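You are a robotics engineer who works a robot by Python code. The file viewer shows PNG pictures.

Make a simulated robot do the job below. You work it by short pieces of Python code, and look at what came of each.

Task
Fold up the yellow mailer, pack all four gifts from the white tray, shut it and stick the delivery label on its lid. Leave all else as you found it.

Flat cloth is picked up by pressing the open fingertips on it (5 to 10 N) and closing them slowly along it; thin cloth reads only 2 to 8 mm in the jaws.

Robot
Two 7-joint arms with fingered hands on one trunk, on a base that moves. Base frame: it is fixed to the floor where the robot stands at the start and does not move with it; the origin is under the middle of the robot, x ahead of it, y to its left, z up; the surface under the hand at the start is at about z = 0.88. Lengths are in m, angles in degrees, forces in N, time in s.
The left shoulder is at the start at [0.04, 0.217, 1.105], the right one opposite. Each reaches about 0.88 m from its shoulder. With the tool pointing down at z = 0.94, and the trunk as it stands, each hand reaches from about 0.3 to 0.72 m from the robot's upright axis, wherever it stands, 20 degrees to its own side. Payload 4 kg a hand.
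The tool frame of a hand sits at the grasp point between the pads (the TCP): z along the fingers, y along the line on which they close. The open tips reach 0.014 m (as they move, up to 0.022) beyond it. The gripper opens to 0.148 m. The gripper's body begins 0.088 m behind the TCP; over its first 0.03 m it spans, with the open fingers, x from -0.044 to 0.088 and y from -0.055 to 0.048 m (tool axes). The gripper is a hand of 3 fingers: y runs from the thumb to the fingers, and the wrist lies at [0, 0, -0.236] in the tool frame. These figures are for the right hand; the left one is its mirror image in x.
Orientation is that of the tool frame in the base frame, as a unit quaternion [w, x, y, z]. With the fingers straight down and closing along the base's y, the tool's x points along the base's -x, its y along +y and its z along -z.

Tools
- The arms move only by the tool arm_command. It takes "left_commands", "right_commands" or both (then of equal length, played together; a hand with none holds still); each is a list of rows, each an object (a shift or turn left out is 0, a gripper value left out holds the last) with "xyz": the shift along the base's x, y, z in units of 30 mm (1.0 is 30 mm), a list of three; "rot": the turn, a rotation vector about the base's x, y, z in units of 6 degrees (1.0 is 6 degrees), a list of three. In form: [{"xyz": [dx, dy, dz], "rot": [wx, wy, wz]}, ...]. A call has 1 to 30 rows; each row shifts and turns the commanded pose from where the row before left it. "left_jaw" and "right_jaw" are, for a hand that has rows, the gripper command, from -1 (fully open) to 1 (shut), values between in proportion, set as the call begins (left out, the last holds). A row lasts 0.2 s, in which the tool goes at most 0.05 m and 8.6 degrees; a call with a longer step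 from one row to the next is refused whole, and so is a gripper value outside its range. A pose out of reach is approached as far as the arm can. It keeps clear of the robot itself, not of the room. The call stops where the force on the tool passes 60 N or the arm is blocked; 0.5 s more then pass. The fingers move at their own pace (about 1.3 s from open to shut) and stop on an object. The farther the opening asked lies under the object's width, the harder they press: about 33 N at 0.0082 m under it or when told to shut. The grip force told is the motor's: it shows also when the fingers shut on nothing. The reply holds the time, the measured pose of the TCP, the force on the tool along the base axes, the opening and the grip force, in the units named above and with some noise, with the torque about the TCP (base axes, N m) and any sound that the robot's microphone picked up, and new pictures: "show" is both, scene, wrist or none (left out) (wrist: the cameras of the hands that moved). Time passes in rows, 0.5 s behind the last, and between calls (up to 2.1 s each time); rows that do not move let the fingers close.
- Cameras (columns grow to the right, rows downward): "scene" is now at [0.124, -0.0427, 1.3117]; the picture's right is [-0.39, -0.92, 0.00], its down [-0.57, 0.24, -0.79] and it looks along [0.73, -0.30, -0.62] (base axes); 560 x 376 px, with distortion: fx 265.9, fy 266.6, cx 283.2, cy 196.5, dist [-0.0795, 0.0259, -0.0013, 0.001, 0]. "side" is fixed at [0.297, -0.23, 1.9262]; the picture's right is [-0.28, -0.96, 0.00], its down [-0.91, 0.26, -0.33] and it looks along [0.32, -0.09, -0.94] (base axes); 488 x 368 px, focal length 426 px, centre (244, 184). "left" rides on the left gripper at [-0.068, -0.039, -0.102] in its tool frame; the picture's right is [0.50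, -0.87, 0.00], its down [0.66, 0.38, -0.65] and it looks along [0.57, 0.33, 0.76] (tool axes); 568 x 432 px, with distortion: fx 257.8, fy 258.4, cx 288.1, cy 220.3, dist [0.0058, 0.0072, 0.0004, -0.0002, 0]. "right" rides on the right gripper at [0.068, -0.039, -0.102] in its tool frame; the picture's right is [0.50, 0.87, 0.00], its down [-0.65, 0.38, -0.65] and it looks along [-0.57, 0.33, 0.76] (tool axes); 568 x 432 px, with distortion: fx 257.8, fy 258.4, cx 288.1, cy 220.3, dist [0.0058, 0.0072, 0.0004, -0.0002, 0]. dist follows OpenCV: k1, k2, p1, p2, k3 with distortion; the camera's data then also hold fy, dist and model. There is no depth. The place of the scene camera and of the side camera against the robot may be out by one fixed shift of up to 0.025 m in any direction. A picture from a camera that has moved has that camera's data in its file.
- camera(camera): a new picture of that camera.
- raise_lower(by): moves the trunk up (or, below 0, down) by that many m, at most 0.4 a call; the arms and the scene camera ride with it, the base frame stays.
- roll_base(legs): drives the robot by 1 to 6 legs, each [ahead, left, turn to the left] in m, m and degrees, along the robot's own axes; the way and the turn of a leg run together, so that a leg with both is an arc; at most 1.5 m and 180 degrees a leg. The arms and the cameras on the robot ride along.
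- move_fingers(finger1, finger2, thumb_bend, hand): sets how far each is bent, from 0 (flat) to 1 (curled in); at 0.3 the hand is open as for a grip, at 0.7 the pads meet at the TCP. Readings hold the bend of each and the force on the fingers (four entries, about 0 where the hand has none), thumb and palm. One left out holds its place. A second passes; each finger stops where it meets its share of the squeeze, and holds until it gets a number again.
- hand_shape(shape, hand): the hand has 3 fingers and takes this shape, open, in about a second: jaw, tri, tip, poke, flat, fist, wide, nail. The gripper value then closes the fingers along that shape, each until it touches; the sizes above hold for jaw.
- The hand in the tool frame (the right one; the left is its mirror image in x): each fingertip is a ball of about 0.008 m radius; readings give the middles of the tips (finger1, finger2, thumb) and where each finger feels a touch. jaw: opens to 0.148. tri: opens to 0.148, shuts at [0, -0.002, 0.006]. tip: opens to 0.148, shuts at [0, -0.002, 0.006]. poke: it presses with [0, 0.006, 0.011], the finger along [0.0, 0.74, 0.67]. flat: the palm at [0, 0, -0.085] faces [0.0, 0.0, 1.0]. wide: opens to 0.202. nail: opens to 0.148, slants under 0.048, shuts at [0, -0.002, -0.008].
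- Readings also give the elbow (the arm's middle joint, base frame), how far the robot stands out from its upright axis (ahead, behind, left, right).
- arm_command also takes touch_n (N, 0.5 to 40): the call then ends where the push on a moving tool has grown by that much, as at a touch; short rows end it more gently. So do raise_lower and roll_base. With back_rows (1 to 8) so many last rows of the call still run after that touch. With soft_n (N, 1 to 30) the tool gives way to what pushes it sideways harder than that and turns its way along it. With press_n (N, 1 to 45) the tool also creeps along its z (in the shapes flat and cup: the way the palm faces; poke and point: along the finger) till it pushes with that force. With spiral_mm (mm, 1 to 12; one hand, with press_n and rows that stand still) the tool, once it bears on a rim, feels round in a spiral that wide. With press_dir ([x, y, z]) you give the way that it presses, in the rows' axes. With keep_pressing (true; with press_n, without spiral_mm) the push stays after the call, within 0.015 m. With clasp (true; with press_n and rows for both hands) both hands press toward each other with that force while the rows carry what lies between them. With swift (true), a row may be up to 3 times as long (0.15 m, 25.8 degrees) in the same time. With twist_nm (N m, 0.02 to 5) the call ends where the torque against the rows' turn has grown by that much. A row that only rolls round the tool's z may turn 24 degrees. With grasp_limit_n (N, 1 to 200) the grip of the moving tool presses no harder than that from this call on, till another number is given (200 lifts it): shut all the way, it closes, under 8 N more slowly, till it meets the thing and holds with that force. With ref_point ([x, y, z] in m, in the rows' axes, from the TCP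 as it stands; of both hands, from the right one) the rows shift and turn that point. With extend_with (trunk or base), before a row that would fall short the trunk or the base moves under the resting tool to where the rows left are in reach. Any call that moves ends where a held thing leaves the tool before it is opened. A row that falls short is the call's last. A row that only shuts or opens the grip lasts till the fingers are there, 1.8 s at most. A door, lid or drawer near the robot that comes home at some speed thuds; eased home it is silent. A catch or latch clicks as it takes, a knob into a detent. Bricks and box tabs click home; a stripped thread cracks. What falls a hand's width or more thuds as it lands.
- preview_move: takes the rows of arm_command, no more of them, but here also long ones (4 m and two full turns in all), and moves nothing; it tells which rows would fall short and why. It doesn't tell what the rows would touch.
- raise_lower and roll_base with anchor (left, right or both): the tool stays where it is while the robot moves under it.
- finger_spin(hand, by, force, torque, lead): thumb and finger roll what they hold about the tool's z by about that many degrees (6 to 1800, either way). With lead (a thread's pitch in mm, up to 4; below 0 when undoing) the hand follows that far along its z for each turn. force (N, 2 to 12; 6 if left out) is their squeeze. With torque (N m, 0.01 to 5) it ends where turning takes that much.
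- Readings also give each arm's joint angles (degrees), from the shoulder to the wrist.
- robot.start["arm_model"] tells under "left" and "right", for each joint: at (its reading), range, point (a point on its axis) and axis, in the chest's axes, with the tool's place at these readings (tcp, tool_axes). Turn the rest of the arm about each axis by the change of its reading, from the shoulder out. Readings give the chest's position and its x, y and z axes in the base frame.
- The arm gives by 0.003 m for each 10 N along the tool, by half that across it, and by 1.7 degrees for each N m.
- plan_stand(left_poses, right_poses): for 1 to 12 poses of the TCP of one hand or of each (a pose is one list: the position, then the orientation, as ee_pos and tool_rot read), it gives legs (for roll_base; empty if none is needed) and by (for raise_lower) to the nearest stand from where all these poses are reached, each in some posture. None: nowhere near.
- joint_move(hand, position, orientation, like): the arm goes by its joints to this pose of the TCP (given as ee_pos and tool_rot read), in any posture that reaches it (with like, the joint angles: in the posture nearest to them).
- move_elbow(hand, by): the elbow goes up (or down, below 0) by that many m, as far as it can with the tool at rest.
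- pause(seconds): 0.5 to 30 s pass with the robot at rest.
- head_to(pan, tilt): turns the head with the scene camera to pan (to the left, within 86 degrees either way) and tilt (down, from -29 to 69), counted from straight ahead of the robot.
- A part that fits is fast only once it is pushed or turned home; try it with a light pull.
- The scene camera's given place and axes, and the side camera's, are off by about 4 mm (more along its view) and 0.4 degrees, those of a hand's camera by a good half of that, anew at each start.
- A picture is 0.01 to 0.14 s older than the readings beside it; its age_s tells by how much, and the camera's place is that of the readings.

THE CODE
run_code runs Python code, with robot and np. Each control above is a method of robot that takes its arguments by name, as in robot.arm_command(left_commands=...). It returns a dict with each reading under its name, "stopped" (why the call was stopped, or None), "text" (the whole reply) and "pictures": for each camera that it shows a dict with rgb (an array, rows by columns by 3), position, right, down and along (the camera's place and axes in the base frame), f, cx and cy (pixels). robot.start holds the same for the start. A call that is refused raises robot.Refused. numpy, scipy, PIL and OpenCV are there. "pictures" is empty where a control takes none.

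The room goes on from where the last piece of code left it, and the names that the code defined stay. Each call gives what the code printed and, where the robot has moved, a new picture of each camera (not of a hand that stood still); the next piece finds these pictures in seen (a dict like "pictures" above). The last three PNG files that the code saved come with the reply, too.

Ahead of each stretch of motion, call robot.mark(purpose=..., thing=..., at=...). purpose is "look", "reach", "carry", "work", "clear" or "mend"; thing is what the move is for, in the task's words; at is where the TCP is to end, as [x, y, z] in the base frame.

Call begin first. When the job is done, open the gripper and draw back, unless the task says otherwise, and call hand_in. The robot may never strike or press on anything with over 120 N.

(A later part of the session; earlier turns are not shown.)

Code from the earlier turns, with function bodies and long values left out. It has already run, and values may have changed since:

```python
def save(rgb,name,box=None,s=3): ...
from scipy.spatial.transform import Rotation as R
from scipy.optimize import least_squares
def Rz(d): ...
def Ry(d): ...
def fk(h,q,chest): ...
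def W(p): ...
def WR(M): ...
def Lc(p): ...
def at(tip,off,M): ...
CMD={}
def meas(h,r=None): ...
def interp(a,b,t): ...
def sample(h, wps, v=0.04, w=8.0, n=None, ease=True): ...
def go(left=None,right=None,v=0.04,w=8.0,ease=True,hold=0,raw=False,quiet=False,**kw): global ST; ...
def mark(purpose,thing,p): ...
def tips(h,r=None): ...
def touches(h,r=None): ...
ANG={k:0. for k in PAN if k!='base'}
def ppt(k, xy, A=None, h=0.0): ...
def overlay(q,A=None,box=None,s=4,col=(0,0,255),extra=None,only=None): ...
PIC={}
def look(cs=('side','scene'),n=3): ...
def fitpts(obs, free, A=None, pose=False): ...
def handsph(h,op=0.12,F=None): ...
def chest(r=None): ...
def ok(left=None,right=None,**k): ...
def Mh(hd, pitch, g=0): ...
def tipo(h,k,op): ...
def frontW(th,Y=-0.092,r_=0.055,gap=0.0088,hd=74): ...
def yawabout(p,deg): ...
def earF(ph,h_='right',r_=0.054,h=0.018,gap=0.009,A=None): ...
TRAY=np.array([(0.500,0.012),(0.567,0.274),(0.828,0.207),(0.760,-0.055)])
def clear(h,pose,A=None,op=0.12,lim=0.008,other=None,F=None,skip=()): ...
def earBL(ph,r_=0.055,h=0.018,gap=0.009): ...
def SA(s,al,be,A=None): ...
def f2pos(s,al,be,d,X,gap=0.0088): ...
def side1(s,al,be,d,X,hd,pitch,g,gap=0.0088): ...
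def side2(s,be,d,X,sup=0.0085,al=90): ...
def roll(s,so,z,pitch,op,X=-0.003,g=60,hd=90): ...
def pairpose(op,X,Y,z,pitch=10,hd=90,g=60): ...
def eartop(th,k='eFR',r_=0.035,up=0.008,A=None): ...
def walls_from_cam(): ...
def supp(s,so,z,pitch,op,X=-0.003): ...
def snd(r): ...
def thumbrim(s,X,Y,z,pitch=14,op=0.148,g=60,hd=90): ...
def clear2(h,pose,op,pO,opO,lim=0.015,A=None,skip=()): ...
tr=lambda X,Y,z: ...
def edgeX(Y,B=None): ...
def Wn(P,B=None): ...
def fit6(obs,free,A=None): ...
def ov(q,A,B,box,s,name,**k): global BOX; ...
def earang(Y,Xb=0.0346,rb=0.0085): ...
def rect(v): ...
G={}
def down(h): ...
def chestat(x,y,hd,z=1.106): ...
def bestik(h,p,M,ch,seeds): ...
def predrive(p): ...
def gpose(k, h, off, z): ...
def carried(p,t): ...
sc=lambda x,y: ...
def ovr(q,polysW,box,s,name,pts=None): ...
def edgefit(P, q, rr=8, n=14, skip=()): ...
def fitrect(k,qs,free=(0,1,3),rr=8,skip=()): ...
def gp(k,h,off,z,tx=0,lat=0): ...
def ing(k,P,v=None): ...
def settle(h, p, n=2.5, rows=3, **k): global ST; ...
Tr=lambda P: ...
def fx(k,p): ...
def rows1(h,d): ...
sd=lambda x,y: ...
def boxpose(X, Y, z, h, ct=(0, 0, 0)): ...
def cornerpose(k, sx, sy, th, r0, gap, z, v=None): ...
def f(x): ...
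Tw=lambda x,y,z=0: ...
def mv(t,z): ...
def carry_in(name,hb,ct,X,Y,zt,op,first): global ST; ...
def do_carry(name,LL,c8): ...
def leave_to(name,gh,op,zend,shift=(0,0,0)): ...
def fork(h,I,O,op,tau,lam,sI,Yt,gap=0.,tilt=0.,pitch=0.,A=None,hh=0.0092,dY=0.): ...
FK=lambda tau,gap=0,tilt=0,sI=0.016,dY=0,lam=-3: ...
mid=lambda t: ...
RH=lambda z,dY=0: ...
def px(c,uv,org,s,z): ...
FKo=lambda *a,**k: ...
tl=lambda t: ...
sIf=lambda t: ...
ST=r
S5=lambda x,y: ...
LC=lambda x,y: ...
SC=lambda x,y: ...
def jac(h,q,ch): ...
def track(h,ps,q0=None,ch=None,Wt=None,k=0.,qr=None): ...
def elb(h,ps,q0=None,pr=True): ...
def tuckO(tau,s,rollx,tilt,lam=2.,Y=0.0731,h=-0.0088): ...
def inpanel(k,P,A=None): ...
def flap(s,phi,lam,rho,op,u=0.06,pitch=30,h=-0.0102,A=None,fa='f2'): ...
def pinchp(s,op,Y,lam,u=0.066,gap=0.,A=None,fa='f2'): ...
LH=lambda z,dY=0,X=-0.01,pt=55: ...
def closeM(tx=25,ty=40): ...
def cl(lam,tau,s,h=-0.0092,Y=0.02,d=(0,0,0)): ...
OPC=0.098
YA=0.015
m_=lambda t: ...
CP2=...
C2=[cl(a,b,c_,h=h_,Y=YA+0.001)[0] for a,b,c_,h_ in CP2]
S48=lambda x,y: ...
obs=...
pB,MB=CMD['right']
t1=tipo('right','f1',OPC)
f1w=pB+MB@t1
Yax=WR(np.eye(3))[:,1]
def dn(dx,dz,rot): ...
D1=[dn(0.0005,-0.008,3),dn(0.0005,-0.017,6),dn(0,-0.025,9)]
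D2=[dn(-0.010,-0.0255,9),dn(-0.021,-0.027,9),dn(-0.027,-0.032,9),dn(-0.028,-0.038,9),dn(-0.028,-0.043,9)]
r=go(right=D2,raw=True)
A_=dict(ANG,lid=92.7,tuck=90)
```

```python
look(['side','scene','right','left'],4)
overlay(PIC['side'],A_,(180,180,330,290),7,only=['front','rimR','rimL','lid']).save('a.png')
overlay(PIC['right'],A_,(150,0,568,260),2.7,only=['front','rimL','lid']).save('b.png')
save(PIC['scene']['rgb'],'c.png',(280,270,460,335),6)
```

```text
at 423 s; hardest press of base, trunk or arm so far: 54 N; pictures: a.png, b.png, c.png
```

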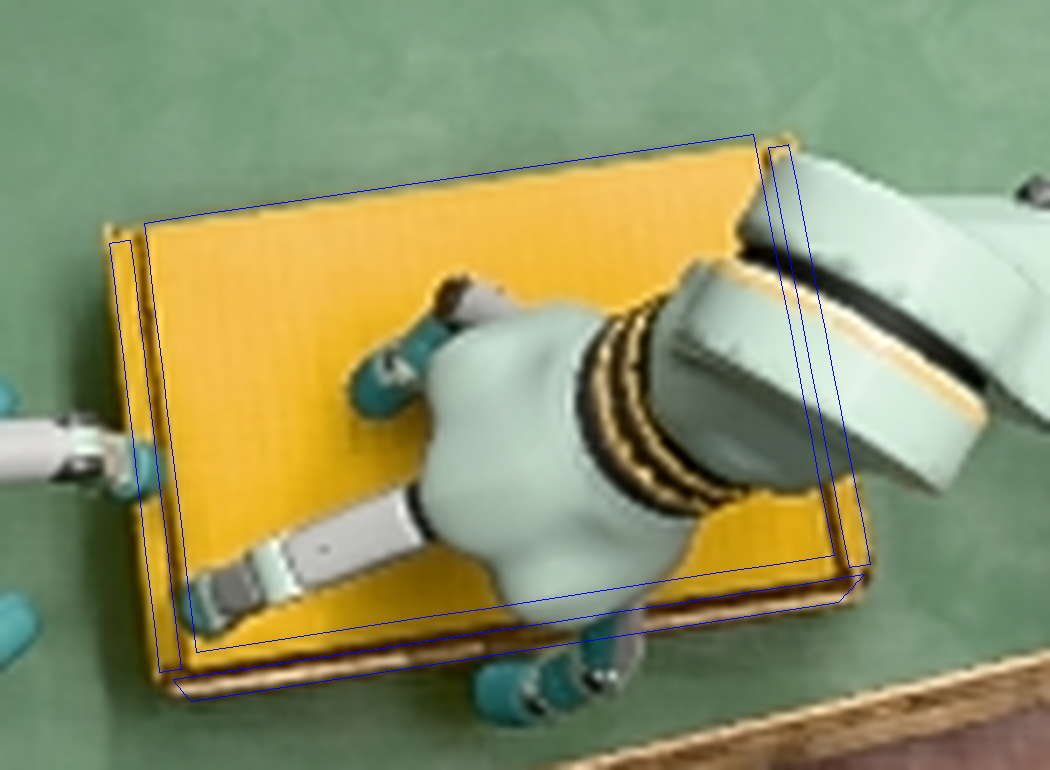

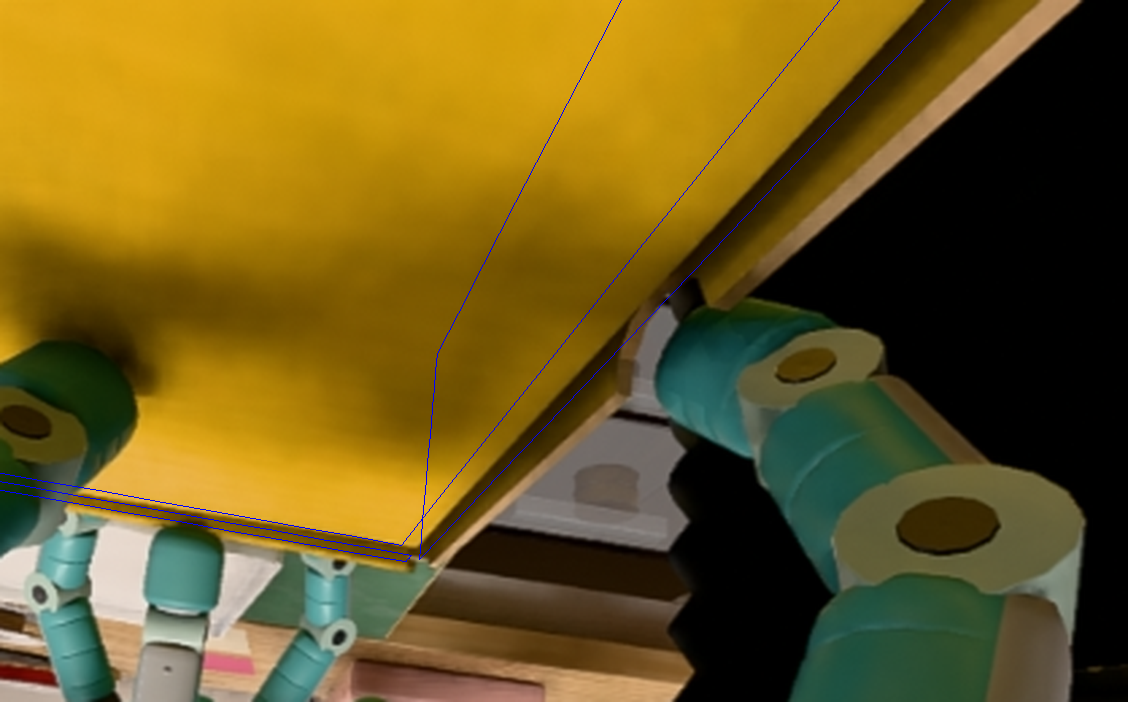

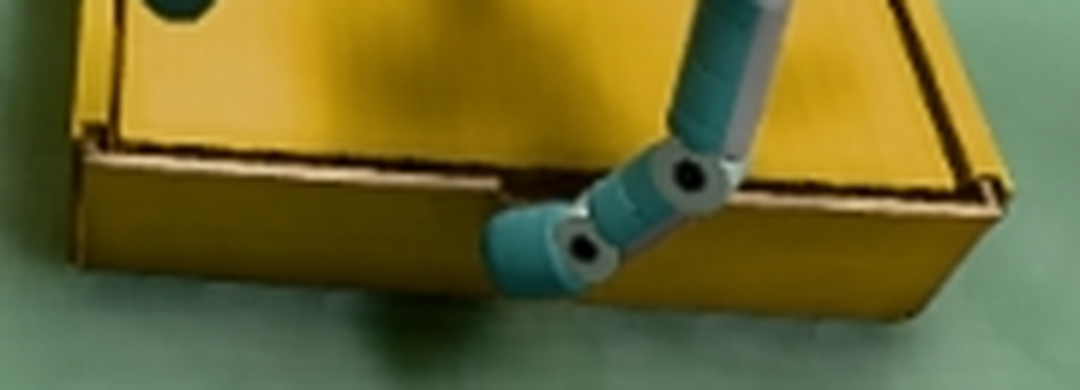

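```python
E1=[dn(-0.027,-0.031,8),dn(-0.029,-0.024,4),dn(-0.039,-0.026,-1),dn(-0.042,-0.036,-4)]
E2=[dn(-0.04,-0.047,-5),dn(-0.028,-0.048,-5),dn(-0.018,-0.048,-5)]
Af=dict(ANG,lid=92.7,tuck=90,front=85)
for p_ in E1+E2: print([Lc(p_[0]+p_[1]@tipo('right',k,OPC)).round(4).tolist() for k in('f1','th')],clear('right',p_,Af,OPC,0.01))
elb('right',E1+E2); ok(right=E1+E2,raw=True)
mark('clear','front wall of the yellow mailer',E1[-1][0])
r=go(right=E1,raw=True); print(Lc(tips('right')).round(4),touches('right'))
look(['side','scene','right','left'],4)
overlay(PIC['side'],A_,(180,180,330,290),7,only=['front','rimR','rimL','lid']).save('a.png')
overlay(PIC['right'],A_,(50,0,568,300),2.2,only=['front','rimL','lid']).save('b.png')
save(PIC['scene']['rgb'],'c.png',(280,210,460,335),6)
```

```text
[[-0.0894, 0.016, 0.0782], [0.0062, 0.037, 0.0911]] {'f1d-front': 7, 'f1T-front': 5}
[[-0.0914, 0.016, 0.0852], [0.0031, 0.037, 0.1047]] {}
[[-0.1014, 0.016, 0.0832], [-0.009, 0.037, 0.1109]] {}
[[-0.1044, 0.016, 0.0732], [-0.0136, 0.037, 0.1057]] {}
[[-0.1024, 0.016, 0.0622], [-0.0121, 0.037, 0.0963]] {}
[[-0.0904, 0.016, 0.0612], [-0.0001, 0.037, 0.0953]] {'f1d-front': 3, 'f1T-front': 3}
[[-0.0804, 0.016, 0.0612], [0.0099, 0.037, 0.0953]] {'f1m-front': 5, 'f1d-front': -7, 'f1T-front': -7, 'f1d-lid': 6, 'f1T-lid': 7, 'f1d-tuck': 5, 'f1T-tuck': 5}
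right elbow min z 1.063 end [ 0.369 -0.619  1.064] wrist min z 1.166 q end [78, 46, -59, 138, -120, 91, 79] limit margin 1 j 4 min|q6| 91
preview 7 rows: every row is in reach
right fingertips at the last pose, as now bent (base frame): [[0.423, -0.264, 0.938], [0.45, -0.184, 1.0], [0.516, -0.25, 0.976]]
t 424.7 stopped: None
  left L [-0.0082  0.1543  0.0555] err [ 0.  -1.2  8.5] 0.3deg F [-0.9, 1.2, 20.7] ff [0.1, 0.0, 0.0, 0.0, 28.3, 0.0] op 0.0645 q [82, 40, -76, 117, -101, 78, -43]
  right L [-0.0691  0.0452  0.1084] err [ 1.  -0.7  0.1] 0.1deg F [-0.4, -0.1, 0.1] ff [0.0, 0.0, 0.0, 0.0, 0.0, 0.1] op 0.1 q [80, 46, -57, 142, -118, 94, 84]
  > left_still pressing with: 20
  > left_touch: [-, -, [-0.0002, -0.0395, 0.0121]]
  > right joints allow a turn about the tool's z of: [130.0, -270.0]
  > hardest press of base, trunk or arm so far: 54 N
  > stops so far: 1
[[-0.1034  0.0153  0.0728]
 [-0.0894  0.0942  0.1309]
 [-0.0121  0.0358  0.1062]] []
at 425 s; hardest press of base, trunk or arm so far: 54 N; pictures: scene, right, side, a.png, b.png, c.png
```

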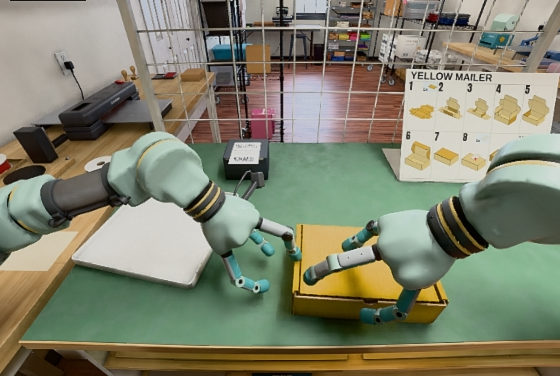

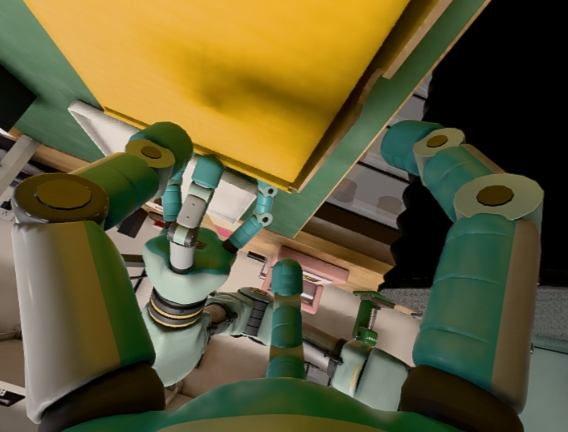

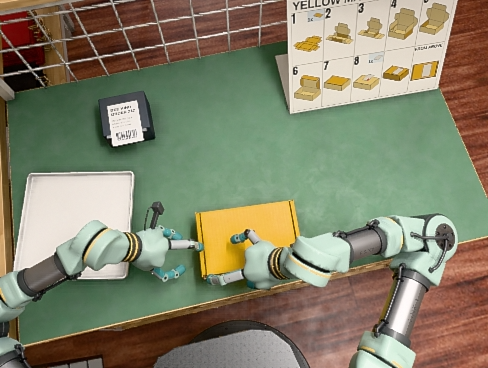

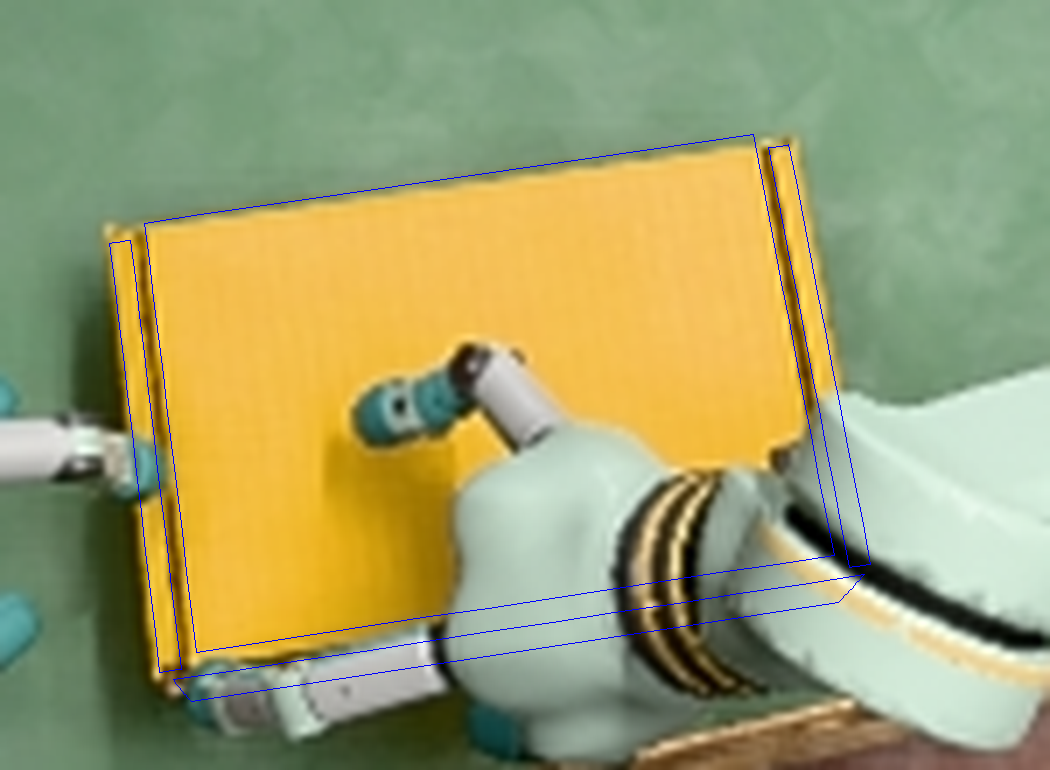

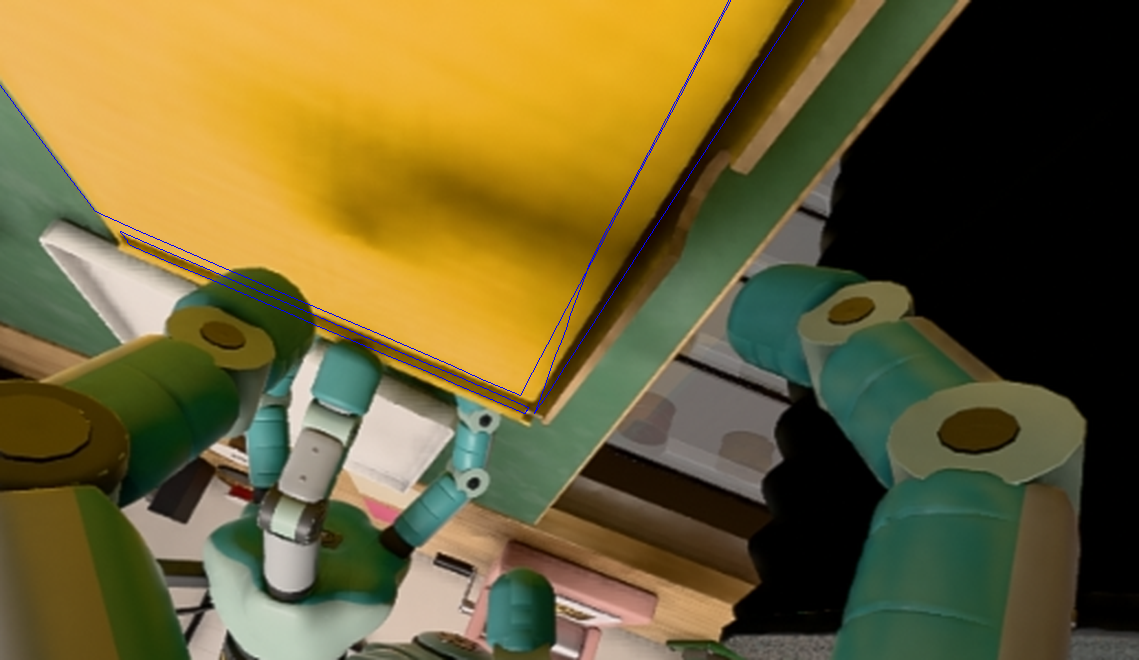

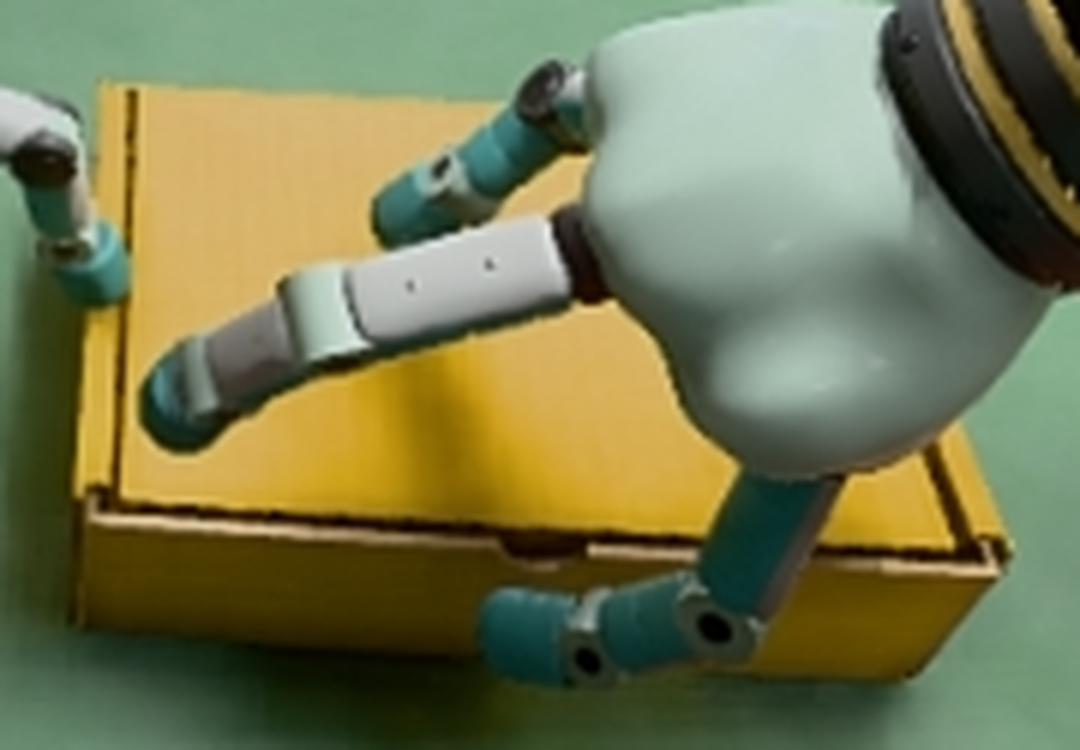

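```python
sh=lambda p,dy:(p[0]+WR(np.eye(3))@[0,dy,0],p[1])
E2=[sh(dn(-0.037,-0.046,-2),0.008),sh(dn(-0.028,-0.05,-1),0.012),sh(dn(-0.022,-0.05,-1),0.012),sh(dn(-0.0165,-0.05,-1),0.012)]
for p_ in E2: print([Lc(p_[0]+p_[1]@tipo('right',k,OPC)).round(4).tolist() for k in('f1','th')],clear2('right',p_,OPC,meas('left'),0.064,lim=0.01,A=Af))
elb('right',E2); ok(right=E2,raw=True)
mark('mend','front wall of the yellow mailer',E2[-1][0])
r=go(right=E2,raw=True,touch_n=6); print(Lc(tips('right')).round(4),touches('right'))
look(['side','scene','right'],3)
overlay(PIC['right'],A_,(50,0,568,300),2.2,only=['front','rimL','lid']).save('b.png')
save(PIC['scene']['rgb'],'c.png',(280,210,460,335),6)
```

```text
[[-0.0994, 0.024, 0.0632], [-0.0075, 0.045, 0.0925]] {'thT-other thT': 61}
[[-0.0904, 0.028, 0.0592], [0.002, 0.049, 0.0869]] {'f1m-front': 8, 'f1d-front': 3, 'f1T-front': 3, 'thT-lid': 9, 'f2T-other thm': 53}
[[-0.0844, 0.028, 0.0592], [0.008, 0.049, 0.0869]] {'f1m-front': 4, 'f1d-front': -3, 'f1T-front': -3, 'f1d-lid': 10, 'thT-lid': 9, 'f1d-tuck': 9, 'f1T-tuck': 9, 'f2T-other thm': 47}
[[-0.0789, 0.028, 0.0592], [0.0135, 0.049, 0.0869]] {'f1m-front': 2, 'f1d-front': -9, 'f1T-front': -8, 'f1m-lid': 9, 'f1d-lid': 4, 'f1T-lid': 7, 'thT-lid': 9, 'f1m-tuck': 9, 'f1d-tuck': 4, 'f1T-tuck': 3, 'f2T-other thm': 43}
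right elbow min z 1.059 end [ 0.38  -0.607  1.059] wrist min z 1.164 q end [77, 44, -60, 135, -118, 92, 79] limit margin 4 j 4 min|q6| 91
preview 4 rows: every row is in reach
right fingertips at the last pose, as now bent (base frame): [[0.429, -0.248, 0.94], [0.457, -0.173, 0.997], [0.524, -0.239, 0.968]]
t 426.9 stopped: None
  left L [-0.0082  0.1542  0.0555] err [ 0.  -1.3  8.5] 0.3deg F [-1.0, 0.6, 19.6] ff [0.0, 0.0, 0.0, 0.1, 28.4, 0.1] op 0.0642 q [82, 40, -76, 117, -101, 78, -43]
  right L [-0.045   0.0569  0.0931] err [-2.3 -0.5  0.7] 0.4deg F [-4.4, 0.2, -0.4] ff [3.8, 0.0, 0.0, 0.0, 0.0, 0.0] op 0.1011 q [78, 44, -60, 135, -118, 93, 80]
  > left_still pressing with: 20
  > left_touch: [-, -, [-0.0002, -0.0408, 0.0112]]
  > right_touch: [[0.0499, 0.0275, 0.0058], -, -]
  > right joints allow a turn about the tool's z of: [130.0, -260.0]
  > hardest press of base, trunk or arm so far: 54 N
  > stops so far: 1
[[-0.0851  0.0261  0.0595]
 [-0.064   0.106   0.1166]
 [ 0.0117  0.0475  0.0876]] [(0, [-0.0804, 0.0264, 0.06], [-0.0013, -0.0045, 0.0003])]
at 427 s; hardest press of base, trunk or arm so far: 54 N; pictures: scene, right, side, b.png, c.png
```

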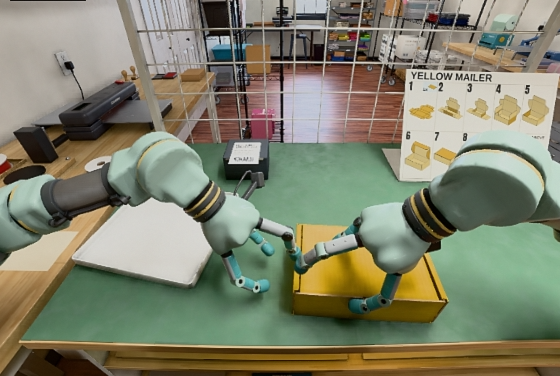

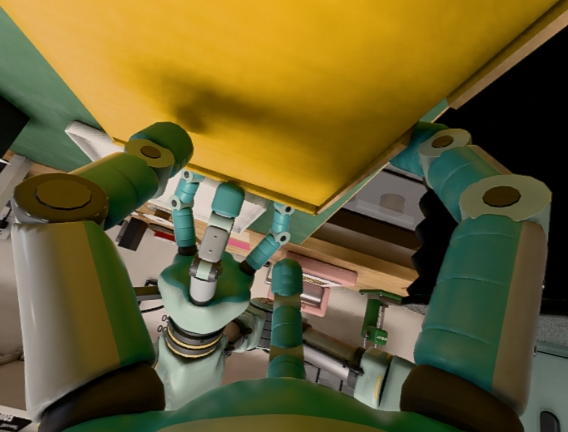

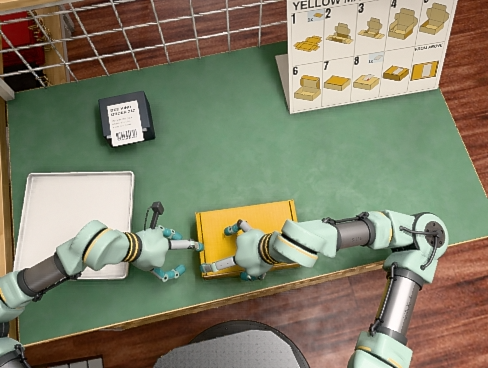

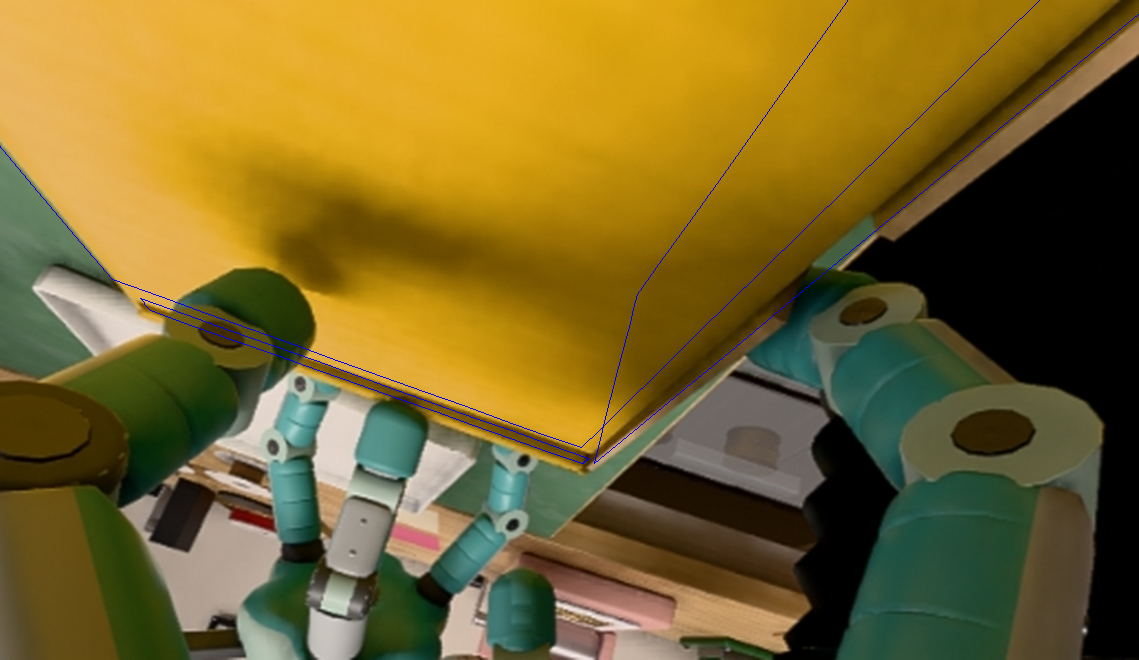

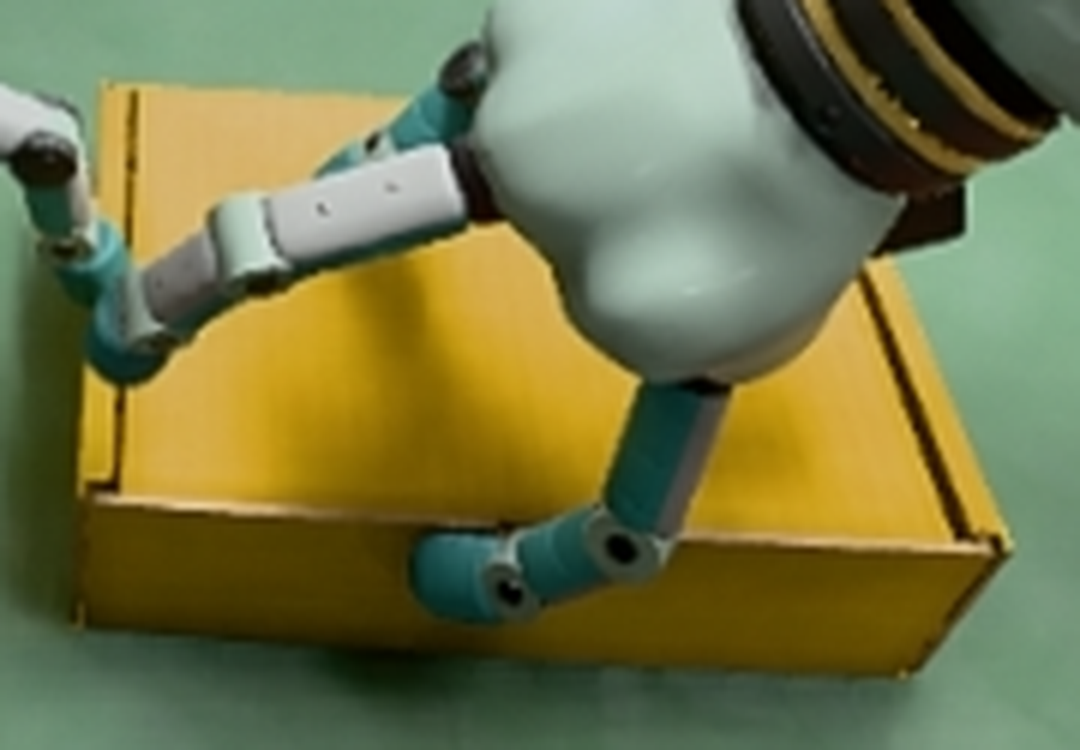

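```python
look(['side','scene'],6)
save(PIC['side']['rgb'],'a.png',(85,80,175,160),11)
save(PIC['scene']['rgb'],'b.png',(205,125,290,195),12)
save(PIC['side']['rgb'],'c.png',(345,50,445,105),11)
print(G['label']); print(TRAY)
```

```text
[ 0.8697 -0.0682  0.9554 -2.8525  0.1162  0.0779]
[[ 0.5    0.012]
 [ 0.567  0.274]
 [ 0.828  0.207]
 [ 0.76  -0.055]]
at 427 s; hardest press of base, trunk or arm so far: 54 N; pictures: a.png, b.png, c.png
```

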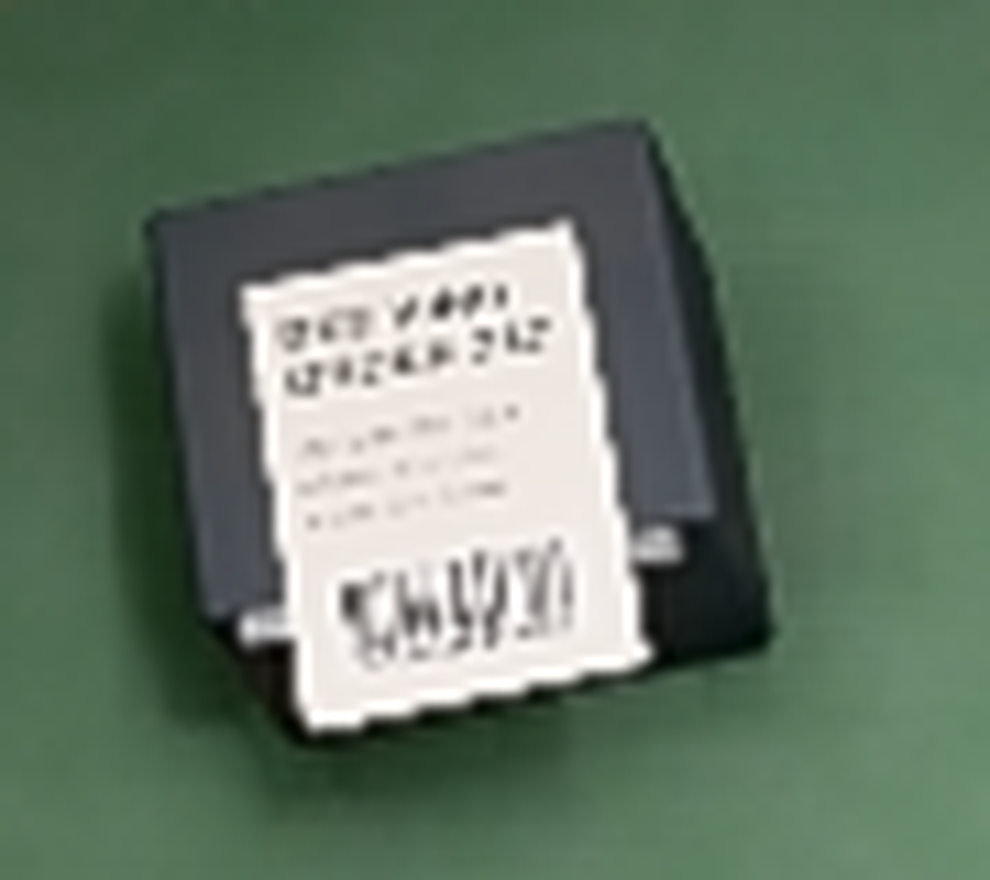

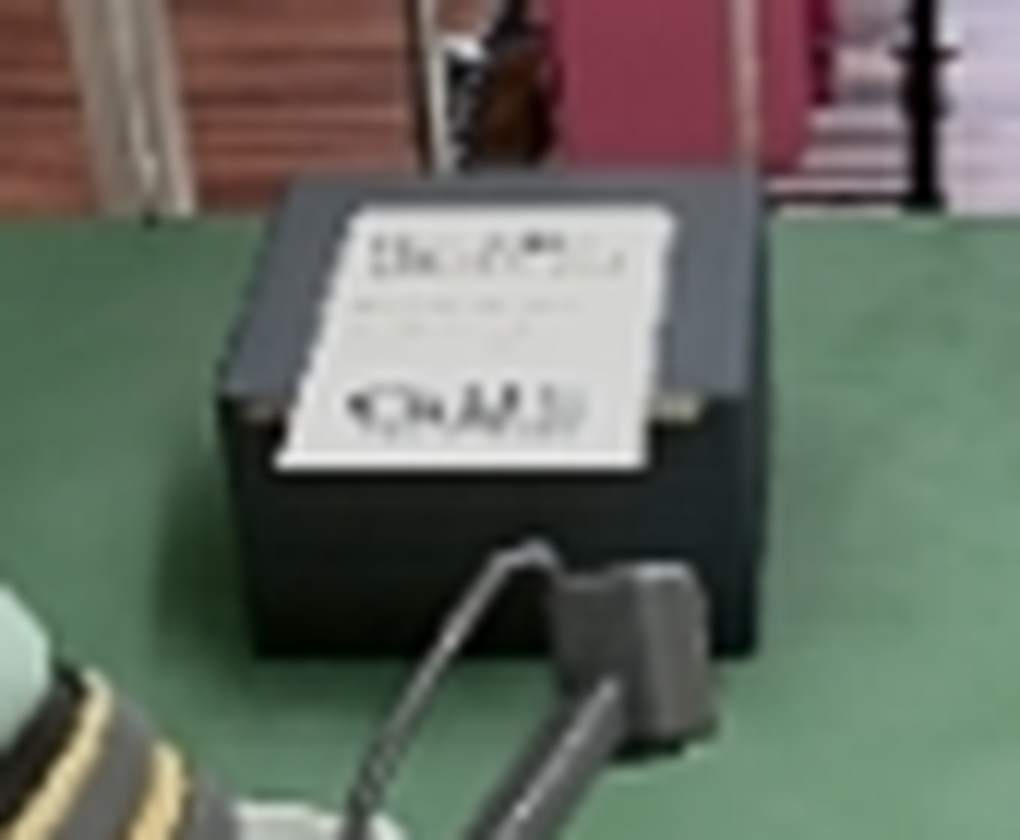

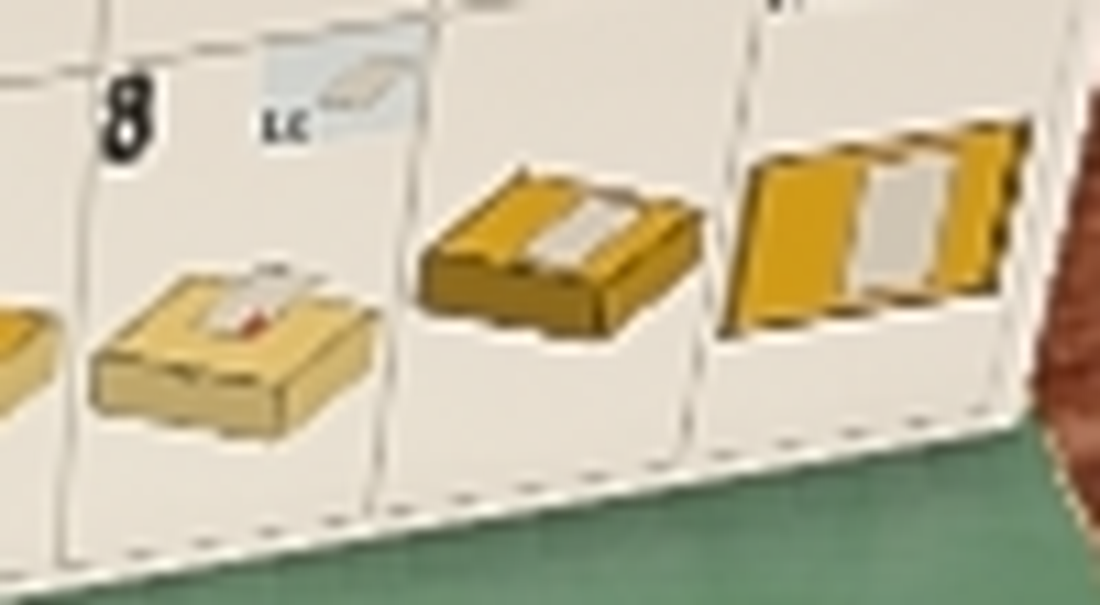

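```python
ANG.update(lid=92.7,tuck=90,front=89,dustL=90,dustR=90)
def Mfin(h,hd,pitch,fin,want):
    z=Mh(hd,pitch,0)[:,2]; e=np.array(want,float); e=e-z*(e@z); e/=np.linalg.norm(e); a=tipo(h,fin,0.05)*[1,1,0]; a/=np.linalg.norm(a)
    return np.c_[e,np.cross(z,e),z]@np.c_[a,np.cross([0,0,1.],a),[0,0,1.]].T
LB=G['label']; RL=Rz(LB[3]); LBc=LB[:3].copy(); pinL=np.array([-0.0581+0.0135,0,0])
c=CMD['left']; CMD['left']=(meas('left')[0]-[0,0,0.0076],meas('left')[1]); print(Lc(c[0]),Lc(CMD['left'][0]))
for hd,pt in ((-40,12),(-48,12),(-48,18),(-56,12)):
    Mg=Mfin('left',LB[3]+hd,pt,'f2',(0,0,-1)); g=(at(LBc+RL@pinL,(0,0,0.006),Mg),Mg); preg=(g[0]-RL@[0.05,-0.03,0]+[0,0,0.008],Mg)
    m_=lambda t:interp(CMD['left'],preg,t)[1]
    wp=[(W((-0.005,0.165,0.09)),m_(0.03)),(np.array([0.62,-0.085,1.0]),m_(0.45)),preg,g]
    S=sample('left',wp,v=0.045); print(hd,pt,len(S),np.degrees(R.from_matrix(Mg@CMD['left'][1].T).magnitude()).round()); Q,E=elb('left',S)
    Rp=WR(Ry(19)); Mp=Rp@RL.T@Mg; pl=(at(W((-0.04,-0.015,0.105)),(0,0,0.006),Mp),Mp)
    c2=CMD['left']; CMD['left']=g; S2=sample('left',[(g[0]+[-0.02,0,0.05],Mg),(W((0.0,0.08,0.15)),interp(g,pl,0.7)[1]),pl],v=0.045); CMD['left']=c2
    Q,E=elb('left',S2,Q[-1]); print('   ',clear('left',pl,ANG,0.0,0.012),clear('left',g,ANG,0.02,0.03))
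```

```text
[-0.0084  0.1555  0.047 ] [-0.0082  0.1542  0.0479]
-40 12 12 64.0
left elbow min z 0.993 end [0.434 0.269 1.001] wrist min z 1.006 q end [67, 39, -70, 84, -118, 17, -58] limit margin 27 j 4 min|q6| 17
left elbow min z 0.994 end [0.494 0.086 1.009] wrist min z 1.026 q end [74, 9, -79, 143, -192, 111, -12] limit margin -28 j 5 min|q6| 21
    {'f2m-front': 12} {'f2p-tray': 17, 'f2m-tray': 18, 'palm-tray': 27}
-48 12 11 63.0
left elbow min z 0.976 end [0.434 0.254 0.976] wrist min z 1.006 q end [62, 36, -57, 76, -86, 30, -106] limit margin 27 j 4 min|q6| 27
left elbow min z 0.981 end [0.482 0.123 0.981] wrist min z 1.026 q end [68, 15, -74, 142, -182, 94, -14] limit margin -17 j 5 min|q6| 28
    {'f2m-front': 10, 'f2m-lid': 12, 'f2m-tuck': 12} {'f2p-tray': 19, 'f2m-tray': 21, 'palm-tray': 27}
-48 18 11 58.0
left elbow min z 0.999 end [0.442 0.255 0.999] wrist min z 1.030 q end [67, 37, -62, 76, -93, 35, -98] limit margin 27 j 4 min|q6| 33
left elbow min z 1.011 end [0.495 0.125 1.027] wrist min z 1.051 q end [76, 16, -76, 139, -171, 91, -9] limit margin -6 j 5 min|q6| 35
    {} {'f2p-tray': 24, 'f2m-tray': 23}
-56 12 11 62.0
left elbow min z 0.970 end [0.443 0.234 0.973] wrist min z 1.006 q end [62, 32, -51, 66, -76, 46, -129] limit margin 27 j 4 min|q6| 41
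left elbow min z 0.963 end [0.469 0.154 0.963] wrist min z 1.026 q end [64, 20, -70, 139, -170, 78, -17] limit margin -5 j 5 min|q6| 33
    {'f2p-front': 12, 'f2m-front': 7, 'f2m-lid': 9, 'f2m-tuck': 9} {'f2p-tray': 22, 'f2m-tray': 24, 'palm-tray': 27}
at 427 s; hardest press of base, trunk or arm so far: 54 N; pictures: none, as the robot has not moved
```

```python
ch0=chest(); q0=np.array(ST['left_joint angles'])
def simlabel(dz,hd,pt,eb=0,aligned=True,slope=19,back=0,fin='f2',pr=True):
    ch=(ch0[0]+[-back,0,dz],ch0[1]); p,M,_=fk('left',q0,ch)
    Mg=Mfin('left',LB[3]+hd,pt,fin,(0,0,-1)); g=(at(LBc+RL@pinL,(0,0,0.006),Mg),Mg); preg=(g[0]-RL@[0.05,-0.03,0]+[0,0,0.008],Mg)
    c2=CMD['left']; CMD['left']=(p,M); S=sample('left',[preg,g],v=0.045); Q,E=track('left',S,q0,ch)
    M0=Mfin('left',LB[3]+hd,0,fin,(0,0,-1)) if aligned else Mg
    Mp=WR(Ry(slope))@RL.T@M0; pl=(at(W((-0.04,-0.015,0.105)),(0,0,0.006),Mp),Mp); CMD['left']=g
    S2=sample('left',[(g[0]+[-0.02,0,0.05],Mg),(W((0.0,0.08,0.15)),interp(g,pl,0.7)[1]),pl],v=0.045); CMD['left']=c2; Q2,E2=track('left',S2,Q[-1],ch)
    print(dz,hd,pt,'al' if aligned else '  ','grasp',Q[-1].round().astype(int).tolist(),'elb %.3f'%E[:,2].min(),'| place',Q2[-1].round().astype(int).tolist(),'elb %.3f'%E2[:,2].min(),E2[-1].round(2),'minq6',int(min(abs(Q[:,5]).min(),abs(Q2[:,5]).min())))
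for dz in (0.1,0.18):
    for hd in (-48,-58,-66):
        simlabel(dz,hd,13); simlabel(dz,hd,13,aligned=False)
```

```text
0.1 -48 13 al grasp [53, 31, -52, 67, -75, 30, -128] elb 1.023 | place [24, 15, -62, 136, -196, 68, -37] elb 0.884 [0.31 0.13 0.88] minq6 16
0.1 -48 13    grasp [53, 31, -52, 67, -75, 30, -128] elb 1.023 | place [44, 17, -71, 137, -189, 85, -29] elb 0.955 [0.4  0.14 0.96] minq6 18
0.1 -58 13 al grasp [56, 26, -48, 52, -70, 52, -152] elb 1.028 | place [26, 20, -59, 132, -175, 52, -40] elb 0.896 [0.32 0.17 0.9 ] minq6 20
0.1 -58 13    grasp [56, 26, -48, 52, -70, 52, -152] elb 1.028 | place [44, 22, -68, 133, -170, 66, -32] elb 0.963 [0.4  0.17 0.96] minq6 25
0.1 -66 13 al grasp [63, 21, -50, 32, -68, 71, -171] elb 1.038 | place [30, 24, -60, 127, -156, 39, -45] elb 0.915 [0.33 0.19 0.91] minq6 21
0.1 -66 13    grasp [63, 21, -50, 32, -68, 71, -171] elb 1.038 | place [46, 25, -68, 128, -154, 52, -38] elb 0.976 [0.4  0.19 0.98] minq6 29
0.18 -48 13 al grasp [46, 23, -44, 53, -68, 37, -152] elb 1.060 | place [8, 13, -52, 125, -185, 48, -50] elb 0.930 [0.21 0.13 0.93] minq6 13
0.18 -48 13    grasp [46, 23, -44, 53, -68, 37, -152] elb 1.060 | place [25, 16, -63, 128, -188, 70, -42] elb 0.967 [0.31 0.14 0.97] minq6 12
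0.18 -58 13 al grasp [54, 18, -45, 31, -65, 60, -174] elb 1.073 | place [14, 19, -55, 121, -164, 37, -54] elb 0.948 [0.25 0.17 0.95] minq6 11
0.18 -58 13    grasp [54, 18, -45, 31, -65, 60, -174] elb 1.073 | place [30, 22, -64, 124, -168, 54, -44] elb 0.989 [0.33 0.17 0.99] minq6 19
0.18 -66 13 al grasp [2, -525, 141, 82, 601, 573, -3] elb 1.091 | place [-95, -517, 180, 266, 526, 615, -17] elb 1.236 [ 0.47 -0.09  1.29] minq6 47
0.18 -66 13    grasp [2, -525, 141, 82, 601, 573, -3] elb 1.091 | place [-86, -509, 174, 262, 522, 626, -10] elb 1.237 [ 0.44 -0.13  1.34] minq6 47
at 427 s; hardest press of base, trunk or arm so far: 54 N; pictures: none, as the robot has not moved
```

```python
def ikz(h,p,M,ch,q0,ez):
    def f(q):
        a,b,P=fk(h,q,ch); return np.r_[(a-p)*100,R.from_matrix(b@M.T).as_rotvec()*20,(P[3][2]-ez)*30]
    s=least_squares(f,np.array(q0,float),max_nfev=80); return s.x,np.abs(s.fun).max()
for dz in (0,0.1):
  ch=(ch0[0]+[0,0,dz],ch0[1])
  for hd in (-50,-62):
    M0=Mfin('left',LB[3]+hd,0,'f2',(0,0,-1)); Mp=WR(Ry(19))@RL.T@M0; pl=(at(W((-0.04,-0.01,0.105)),(0,0,0.006),Mp),Mp)
    Mg=Mfin('left',LB[3]+hd,13,'f2',(0,0,-1)); g=(at(LBc+RL@pinL,(0,0,0.006),Mg),Mg)
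    for ez in (1.03,1.1,1.17):
        q,e=ikz('left',*pl,ch,[70,20,-75,135,-170,80,-15],ez); qg,eg=ikz('left',*g,ch,[62,36,-57,76,-86,30,-106],ez)
        print(dz,hd,ez,'place',q.round().astype(int).tolist(),'%.2f'%e,fk('left',q,ch)[2][3].round(2),' grasp',qg.round().astype(int).tolist(),'%.2f'%eg)
```

```text
0 -50 1.03 place [78, 19, -97, 144, -205, 83, 13] 0.00 [0.49 0.15 1.03]  grasp [74, 39, -80, 74, -51, 21, -124] 0.00
0 -50 1.1 place [91, 17, -110, 144, -211, 84, 29] 0.00 [0.5  0.13 1.1 ]  grasp [91, 38, -111, 74, 25, 18, -182] 0.00
0 -50 1.17 place [103, 11, -122, 144, -217, 88, 44] 0.00 [0.5  0.1  1.17]  grasp [105, 28, -145, 74, 69, 38, -216] 0.00
0 -62 1.03 place [78, 28, -97, 139, -198, 52, 24] 0.00 [0.48 0.2  1.03]  grasp [75, 34, -77, 56, -42, 48, -151] 0.00
0 -62 1.1 place [91, 25, -112, 139, -212, 56, 44] 0.00 [0.49 0.18 1.1 ]  grasp [91, 32, -117, 56, 9, 46, -179] 0.00
0 -62 1.17 place [103, 18, -126, 139, -226, 63, 61] 0.00 [0.49 0.15 1.17]  grasp [105, 13, -176, 56, 64, 75, -211] 0.00
0.1 -50 1.03 place [60, 23, -101, 135, -217, 70, 13] 0.00 [0.45 0.17 1.03]  grasp [54, 31, -55, 64, -68, 33, -135] 0.00
0.1 -50 1.1 place [75, 18, -116, 135, -226, 78, 28] 0.00 [0.48 0.14 1.1 ]  grasp [70, 35, -91, 64, -2, 22, -173] 0.00
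0.1 -50 1.17 place [87, 10, -131, 135, -233, 88, 42] 0.00 [0.5  0.1  1.17]  grasp [87, 30, -129, 64, 56, 35, -215] 0.00
0.1 -62 1.03 place [59, 29, -96, 130, -207, 41, 20] 0.00 [0.43 0.21 1.03]  grasp [55, 21, -34, 43, -86, 67, -159] 0.00
0.1 -62 1.1 place [74, 26, -114, 130, -226, 50, 44] 0.00 [0.47 0.19 1.1 ]  grasp [72, 28, -91, 43, -17, 52, -177] 0.00
0.1 -62 1.17 place [87, 18, -131, 130, -239, 64, 59] 0.00 [0.5  0.14 1.17]  grasp [89, 18, -156, 43, 51, 68, -208] 0.00
at 427 s; hardest press of base, trunk or arm so far: 54 N; pictures: none, as the robot has not moved
```

```python
DZ=0.06; ch1=(ch0[0]+[0,0,DZ],ch0[1]); HD=-55; PT=12
Mg=Mfin('left',LB[3]+HD,PT,'f2',(0,0,-1)); g=(at(LBc+RL@pinL,(0,0,0.006),Mg),Mg); preg=(g[0]-RL@[0.05,-0.035,0]+[0,0,0.012],Mg)
def prd(h,pose,op):
    nm,C,rad=handsph(h,op); X=(C@pose[1].T+pose[0]-LBc)@RL; o={}
    for k,(lo,hi) in dict(printer=((-0.024,-0.062,-0.08),(0.085,0.062,-0.001)),bar=((-0.032,-0.054,-0.006),(-0.024,0.054,-0.001)),label=((-0.058,-0.039,-0.0005),(0.058,0.039,0.0005))).items():
        d=np.linalg.norm(np.maximum(np.maximum(np.array(lo)-X,X-np.array(hi)),0),axis=1)-rad; o[k]=(nm[d.argmin()],int(round(d.min()*1000)))
    return o
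for ez in (1.13,1.16,1.19):
    qp,e=ikz('left',*preg,ch1,[100,28,-135,74,-115,-35,-36],ez); worst={}; zs=[]
    for t in np.linspace(0,1,15):
        p,M,P=fk('left',q0+t*(qp-q0),ch1); zs.append(p[2])
        for k,v in clear('left',(p,M),ANG,0.064,0.03).items(): worst[k]=min(worst.get(k,99),v)
    c2=CMD['left']; CMD['left']=preg; S=sample('left',[g],v=0.02); Q,E=track('left',S,qp,ch1)
    M0=Mfin('left',LB[3]+HD,0,'f2',(0,0,-1)); Mp=WR(Ry(19))@RL.T@M0; pl=(at(W((-0.04,-0.012,0.105)),(0,0,0.006),Mp),Mp); CMD['left']=g
    S2=sample('left',[(g[0]+[-0.02,0,0.05],Mg),(W((0.0,0.08,0.15)),interp(g,pl,0.7)[1]),pl],v=0.045); CMD['left']=c2; Q2,E2=track('left',S2,Q[-1],ch1)
    print(ez,qp.round().astype(int).tolist(),'%.2f'%e,'z',np.round(zs,2).tolist(),worst); print('   grasp',Q[-1].round().astype(int).tolist(),'place',Q2[-1].round().astype(int).tolist(),'elb %.3f'%E2[:,2].min(),'range',Q2.min(0).round().tolist(),Q2.max(0).round().tolist())
print(prd('left',g,0.024),prd('left',g,0.0),prd('left',preg,0.064),clear('left',pl,ANG,0.02,0.012))
```

```text
1.13 [85, 45, -110, 78, -145, -27, 3] 0.00 z [1.0, 0.99, 0.99, 0.99, 0.99, 0.99, 0.99, 0.99, 0.99, 0.99, 0.99, 0.99, 0.99, 0.98, 0.97] {'f2m-tray': 16, 'f2d-tray': 17, 'f2p-tray': 21, 'f2T-tray': 19}
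   grasp [83, 34, -111, 62, -144, -33, 9] place [49, 24, -79, 138, -195, 62, -8] elb 0.944 range [49.0, 24.0, -112.0, 67.0, -195.0, -30.0, -9.0] [90.0, 48.0, -75.0, 140.0, -144.0, 62.0, 8.0]
1.16 [92, 42, -125, 78, -123, -33, -9] 0.00 z [1.0, 0.99, 0.98, 0.98, 0.98, 0.97, 0.97, 0.97, 0.97, 0.97, 0.97, 0.97, 0.97, 0.97, 0.97] {'f2m-tray': 16, 'f2d-tray': 17, 'f2T-tray': 19, 'f2p-tray': 21}
   grasp [89, 31, -125, 62, -122, -38, -1] place [39, 21, -68, 138, -188, 63, -23] elb 0.902 range [39.0, 21.0, -125.0, 67.0, -188.0, -35.0, -39.0] [96.0, 47.0, -62.0, 140.0, -117.0, 63.0, -3.0]
1.19 [99, 38, -140, 78, -104, -42, -16] 0.00 z [1.0, 0.99, 0.98, 0.97, 0.96, 0.96, 0.95, 0.95, 0.95, 0.95, 0.95, 0.96, 0.96, 0.96, 0.97] {'f2T-outL': 29, 'f2T-rimL': 29, 'f2d-table': 27, 'f2T-table': 27, 'f2p-tray': 17, 'f2m-tray': 8, 'f2m-table': 30, 'f2d-tray': 9, 'f2T-tray': 11}
   grasp [94, 28, -139, 62, -104, -45, -6] place [92, 14, -128, 138, -5, -78, -89] elb 1.164 range [92.0, 14.0, -139.0, 67.0, -104.0, -78.0, -89.0] [108.0, 41.0, -128.0, 140.0, -5.0, -23.0, -8.0]
{'printer': ('f1T', 4), 'bar': ('f1T', 3), 'label': ('f1T', 2)} {'printer': ('f1T', 8), 'bar': ('f1T', 1), 'label': ('f1T', -4)} {'printer': ('f1T', 44), 'bar': ('f1T', 38), 'label': ('f1T', 26)} {'f2p-front': 1, 'f2m-front': -6, 'f2d-front': 10, 'f2p-lid': 8, 'f2m-lid': -2, 'f2d-lid': 3, 'f2T-lid': 11, 'f2p-tuck': 8, 'f2m-tuck': -2, 'f2d-tuck': 5}
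at 427 s; hardest press of base, trunk or arm so far: 54 N; pictures: none, as the robot has not moved
```

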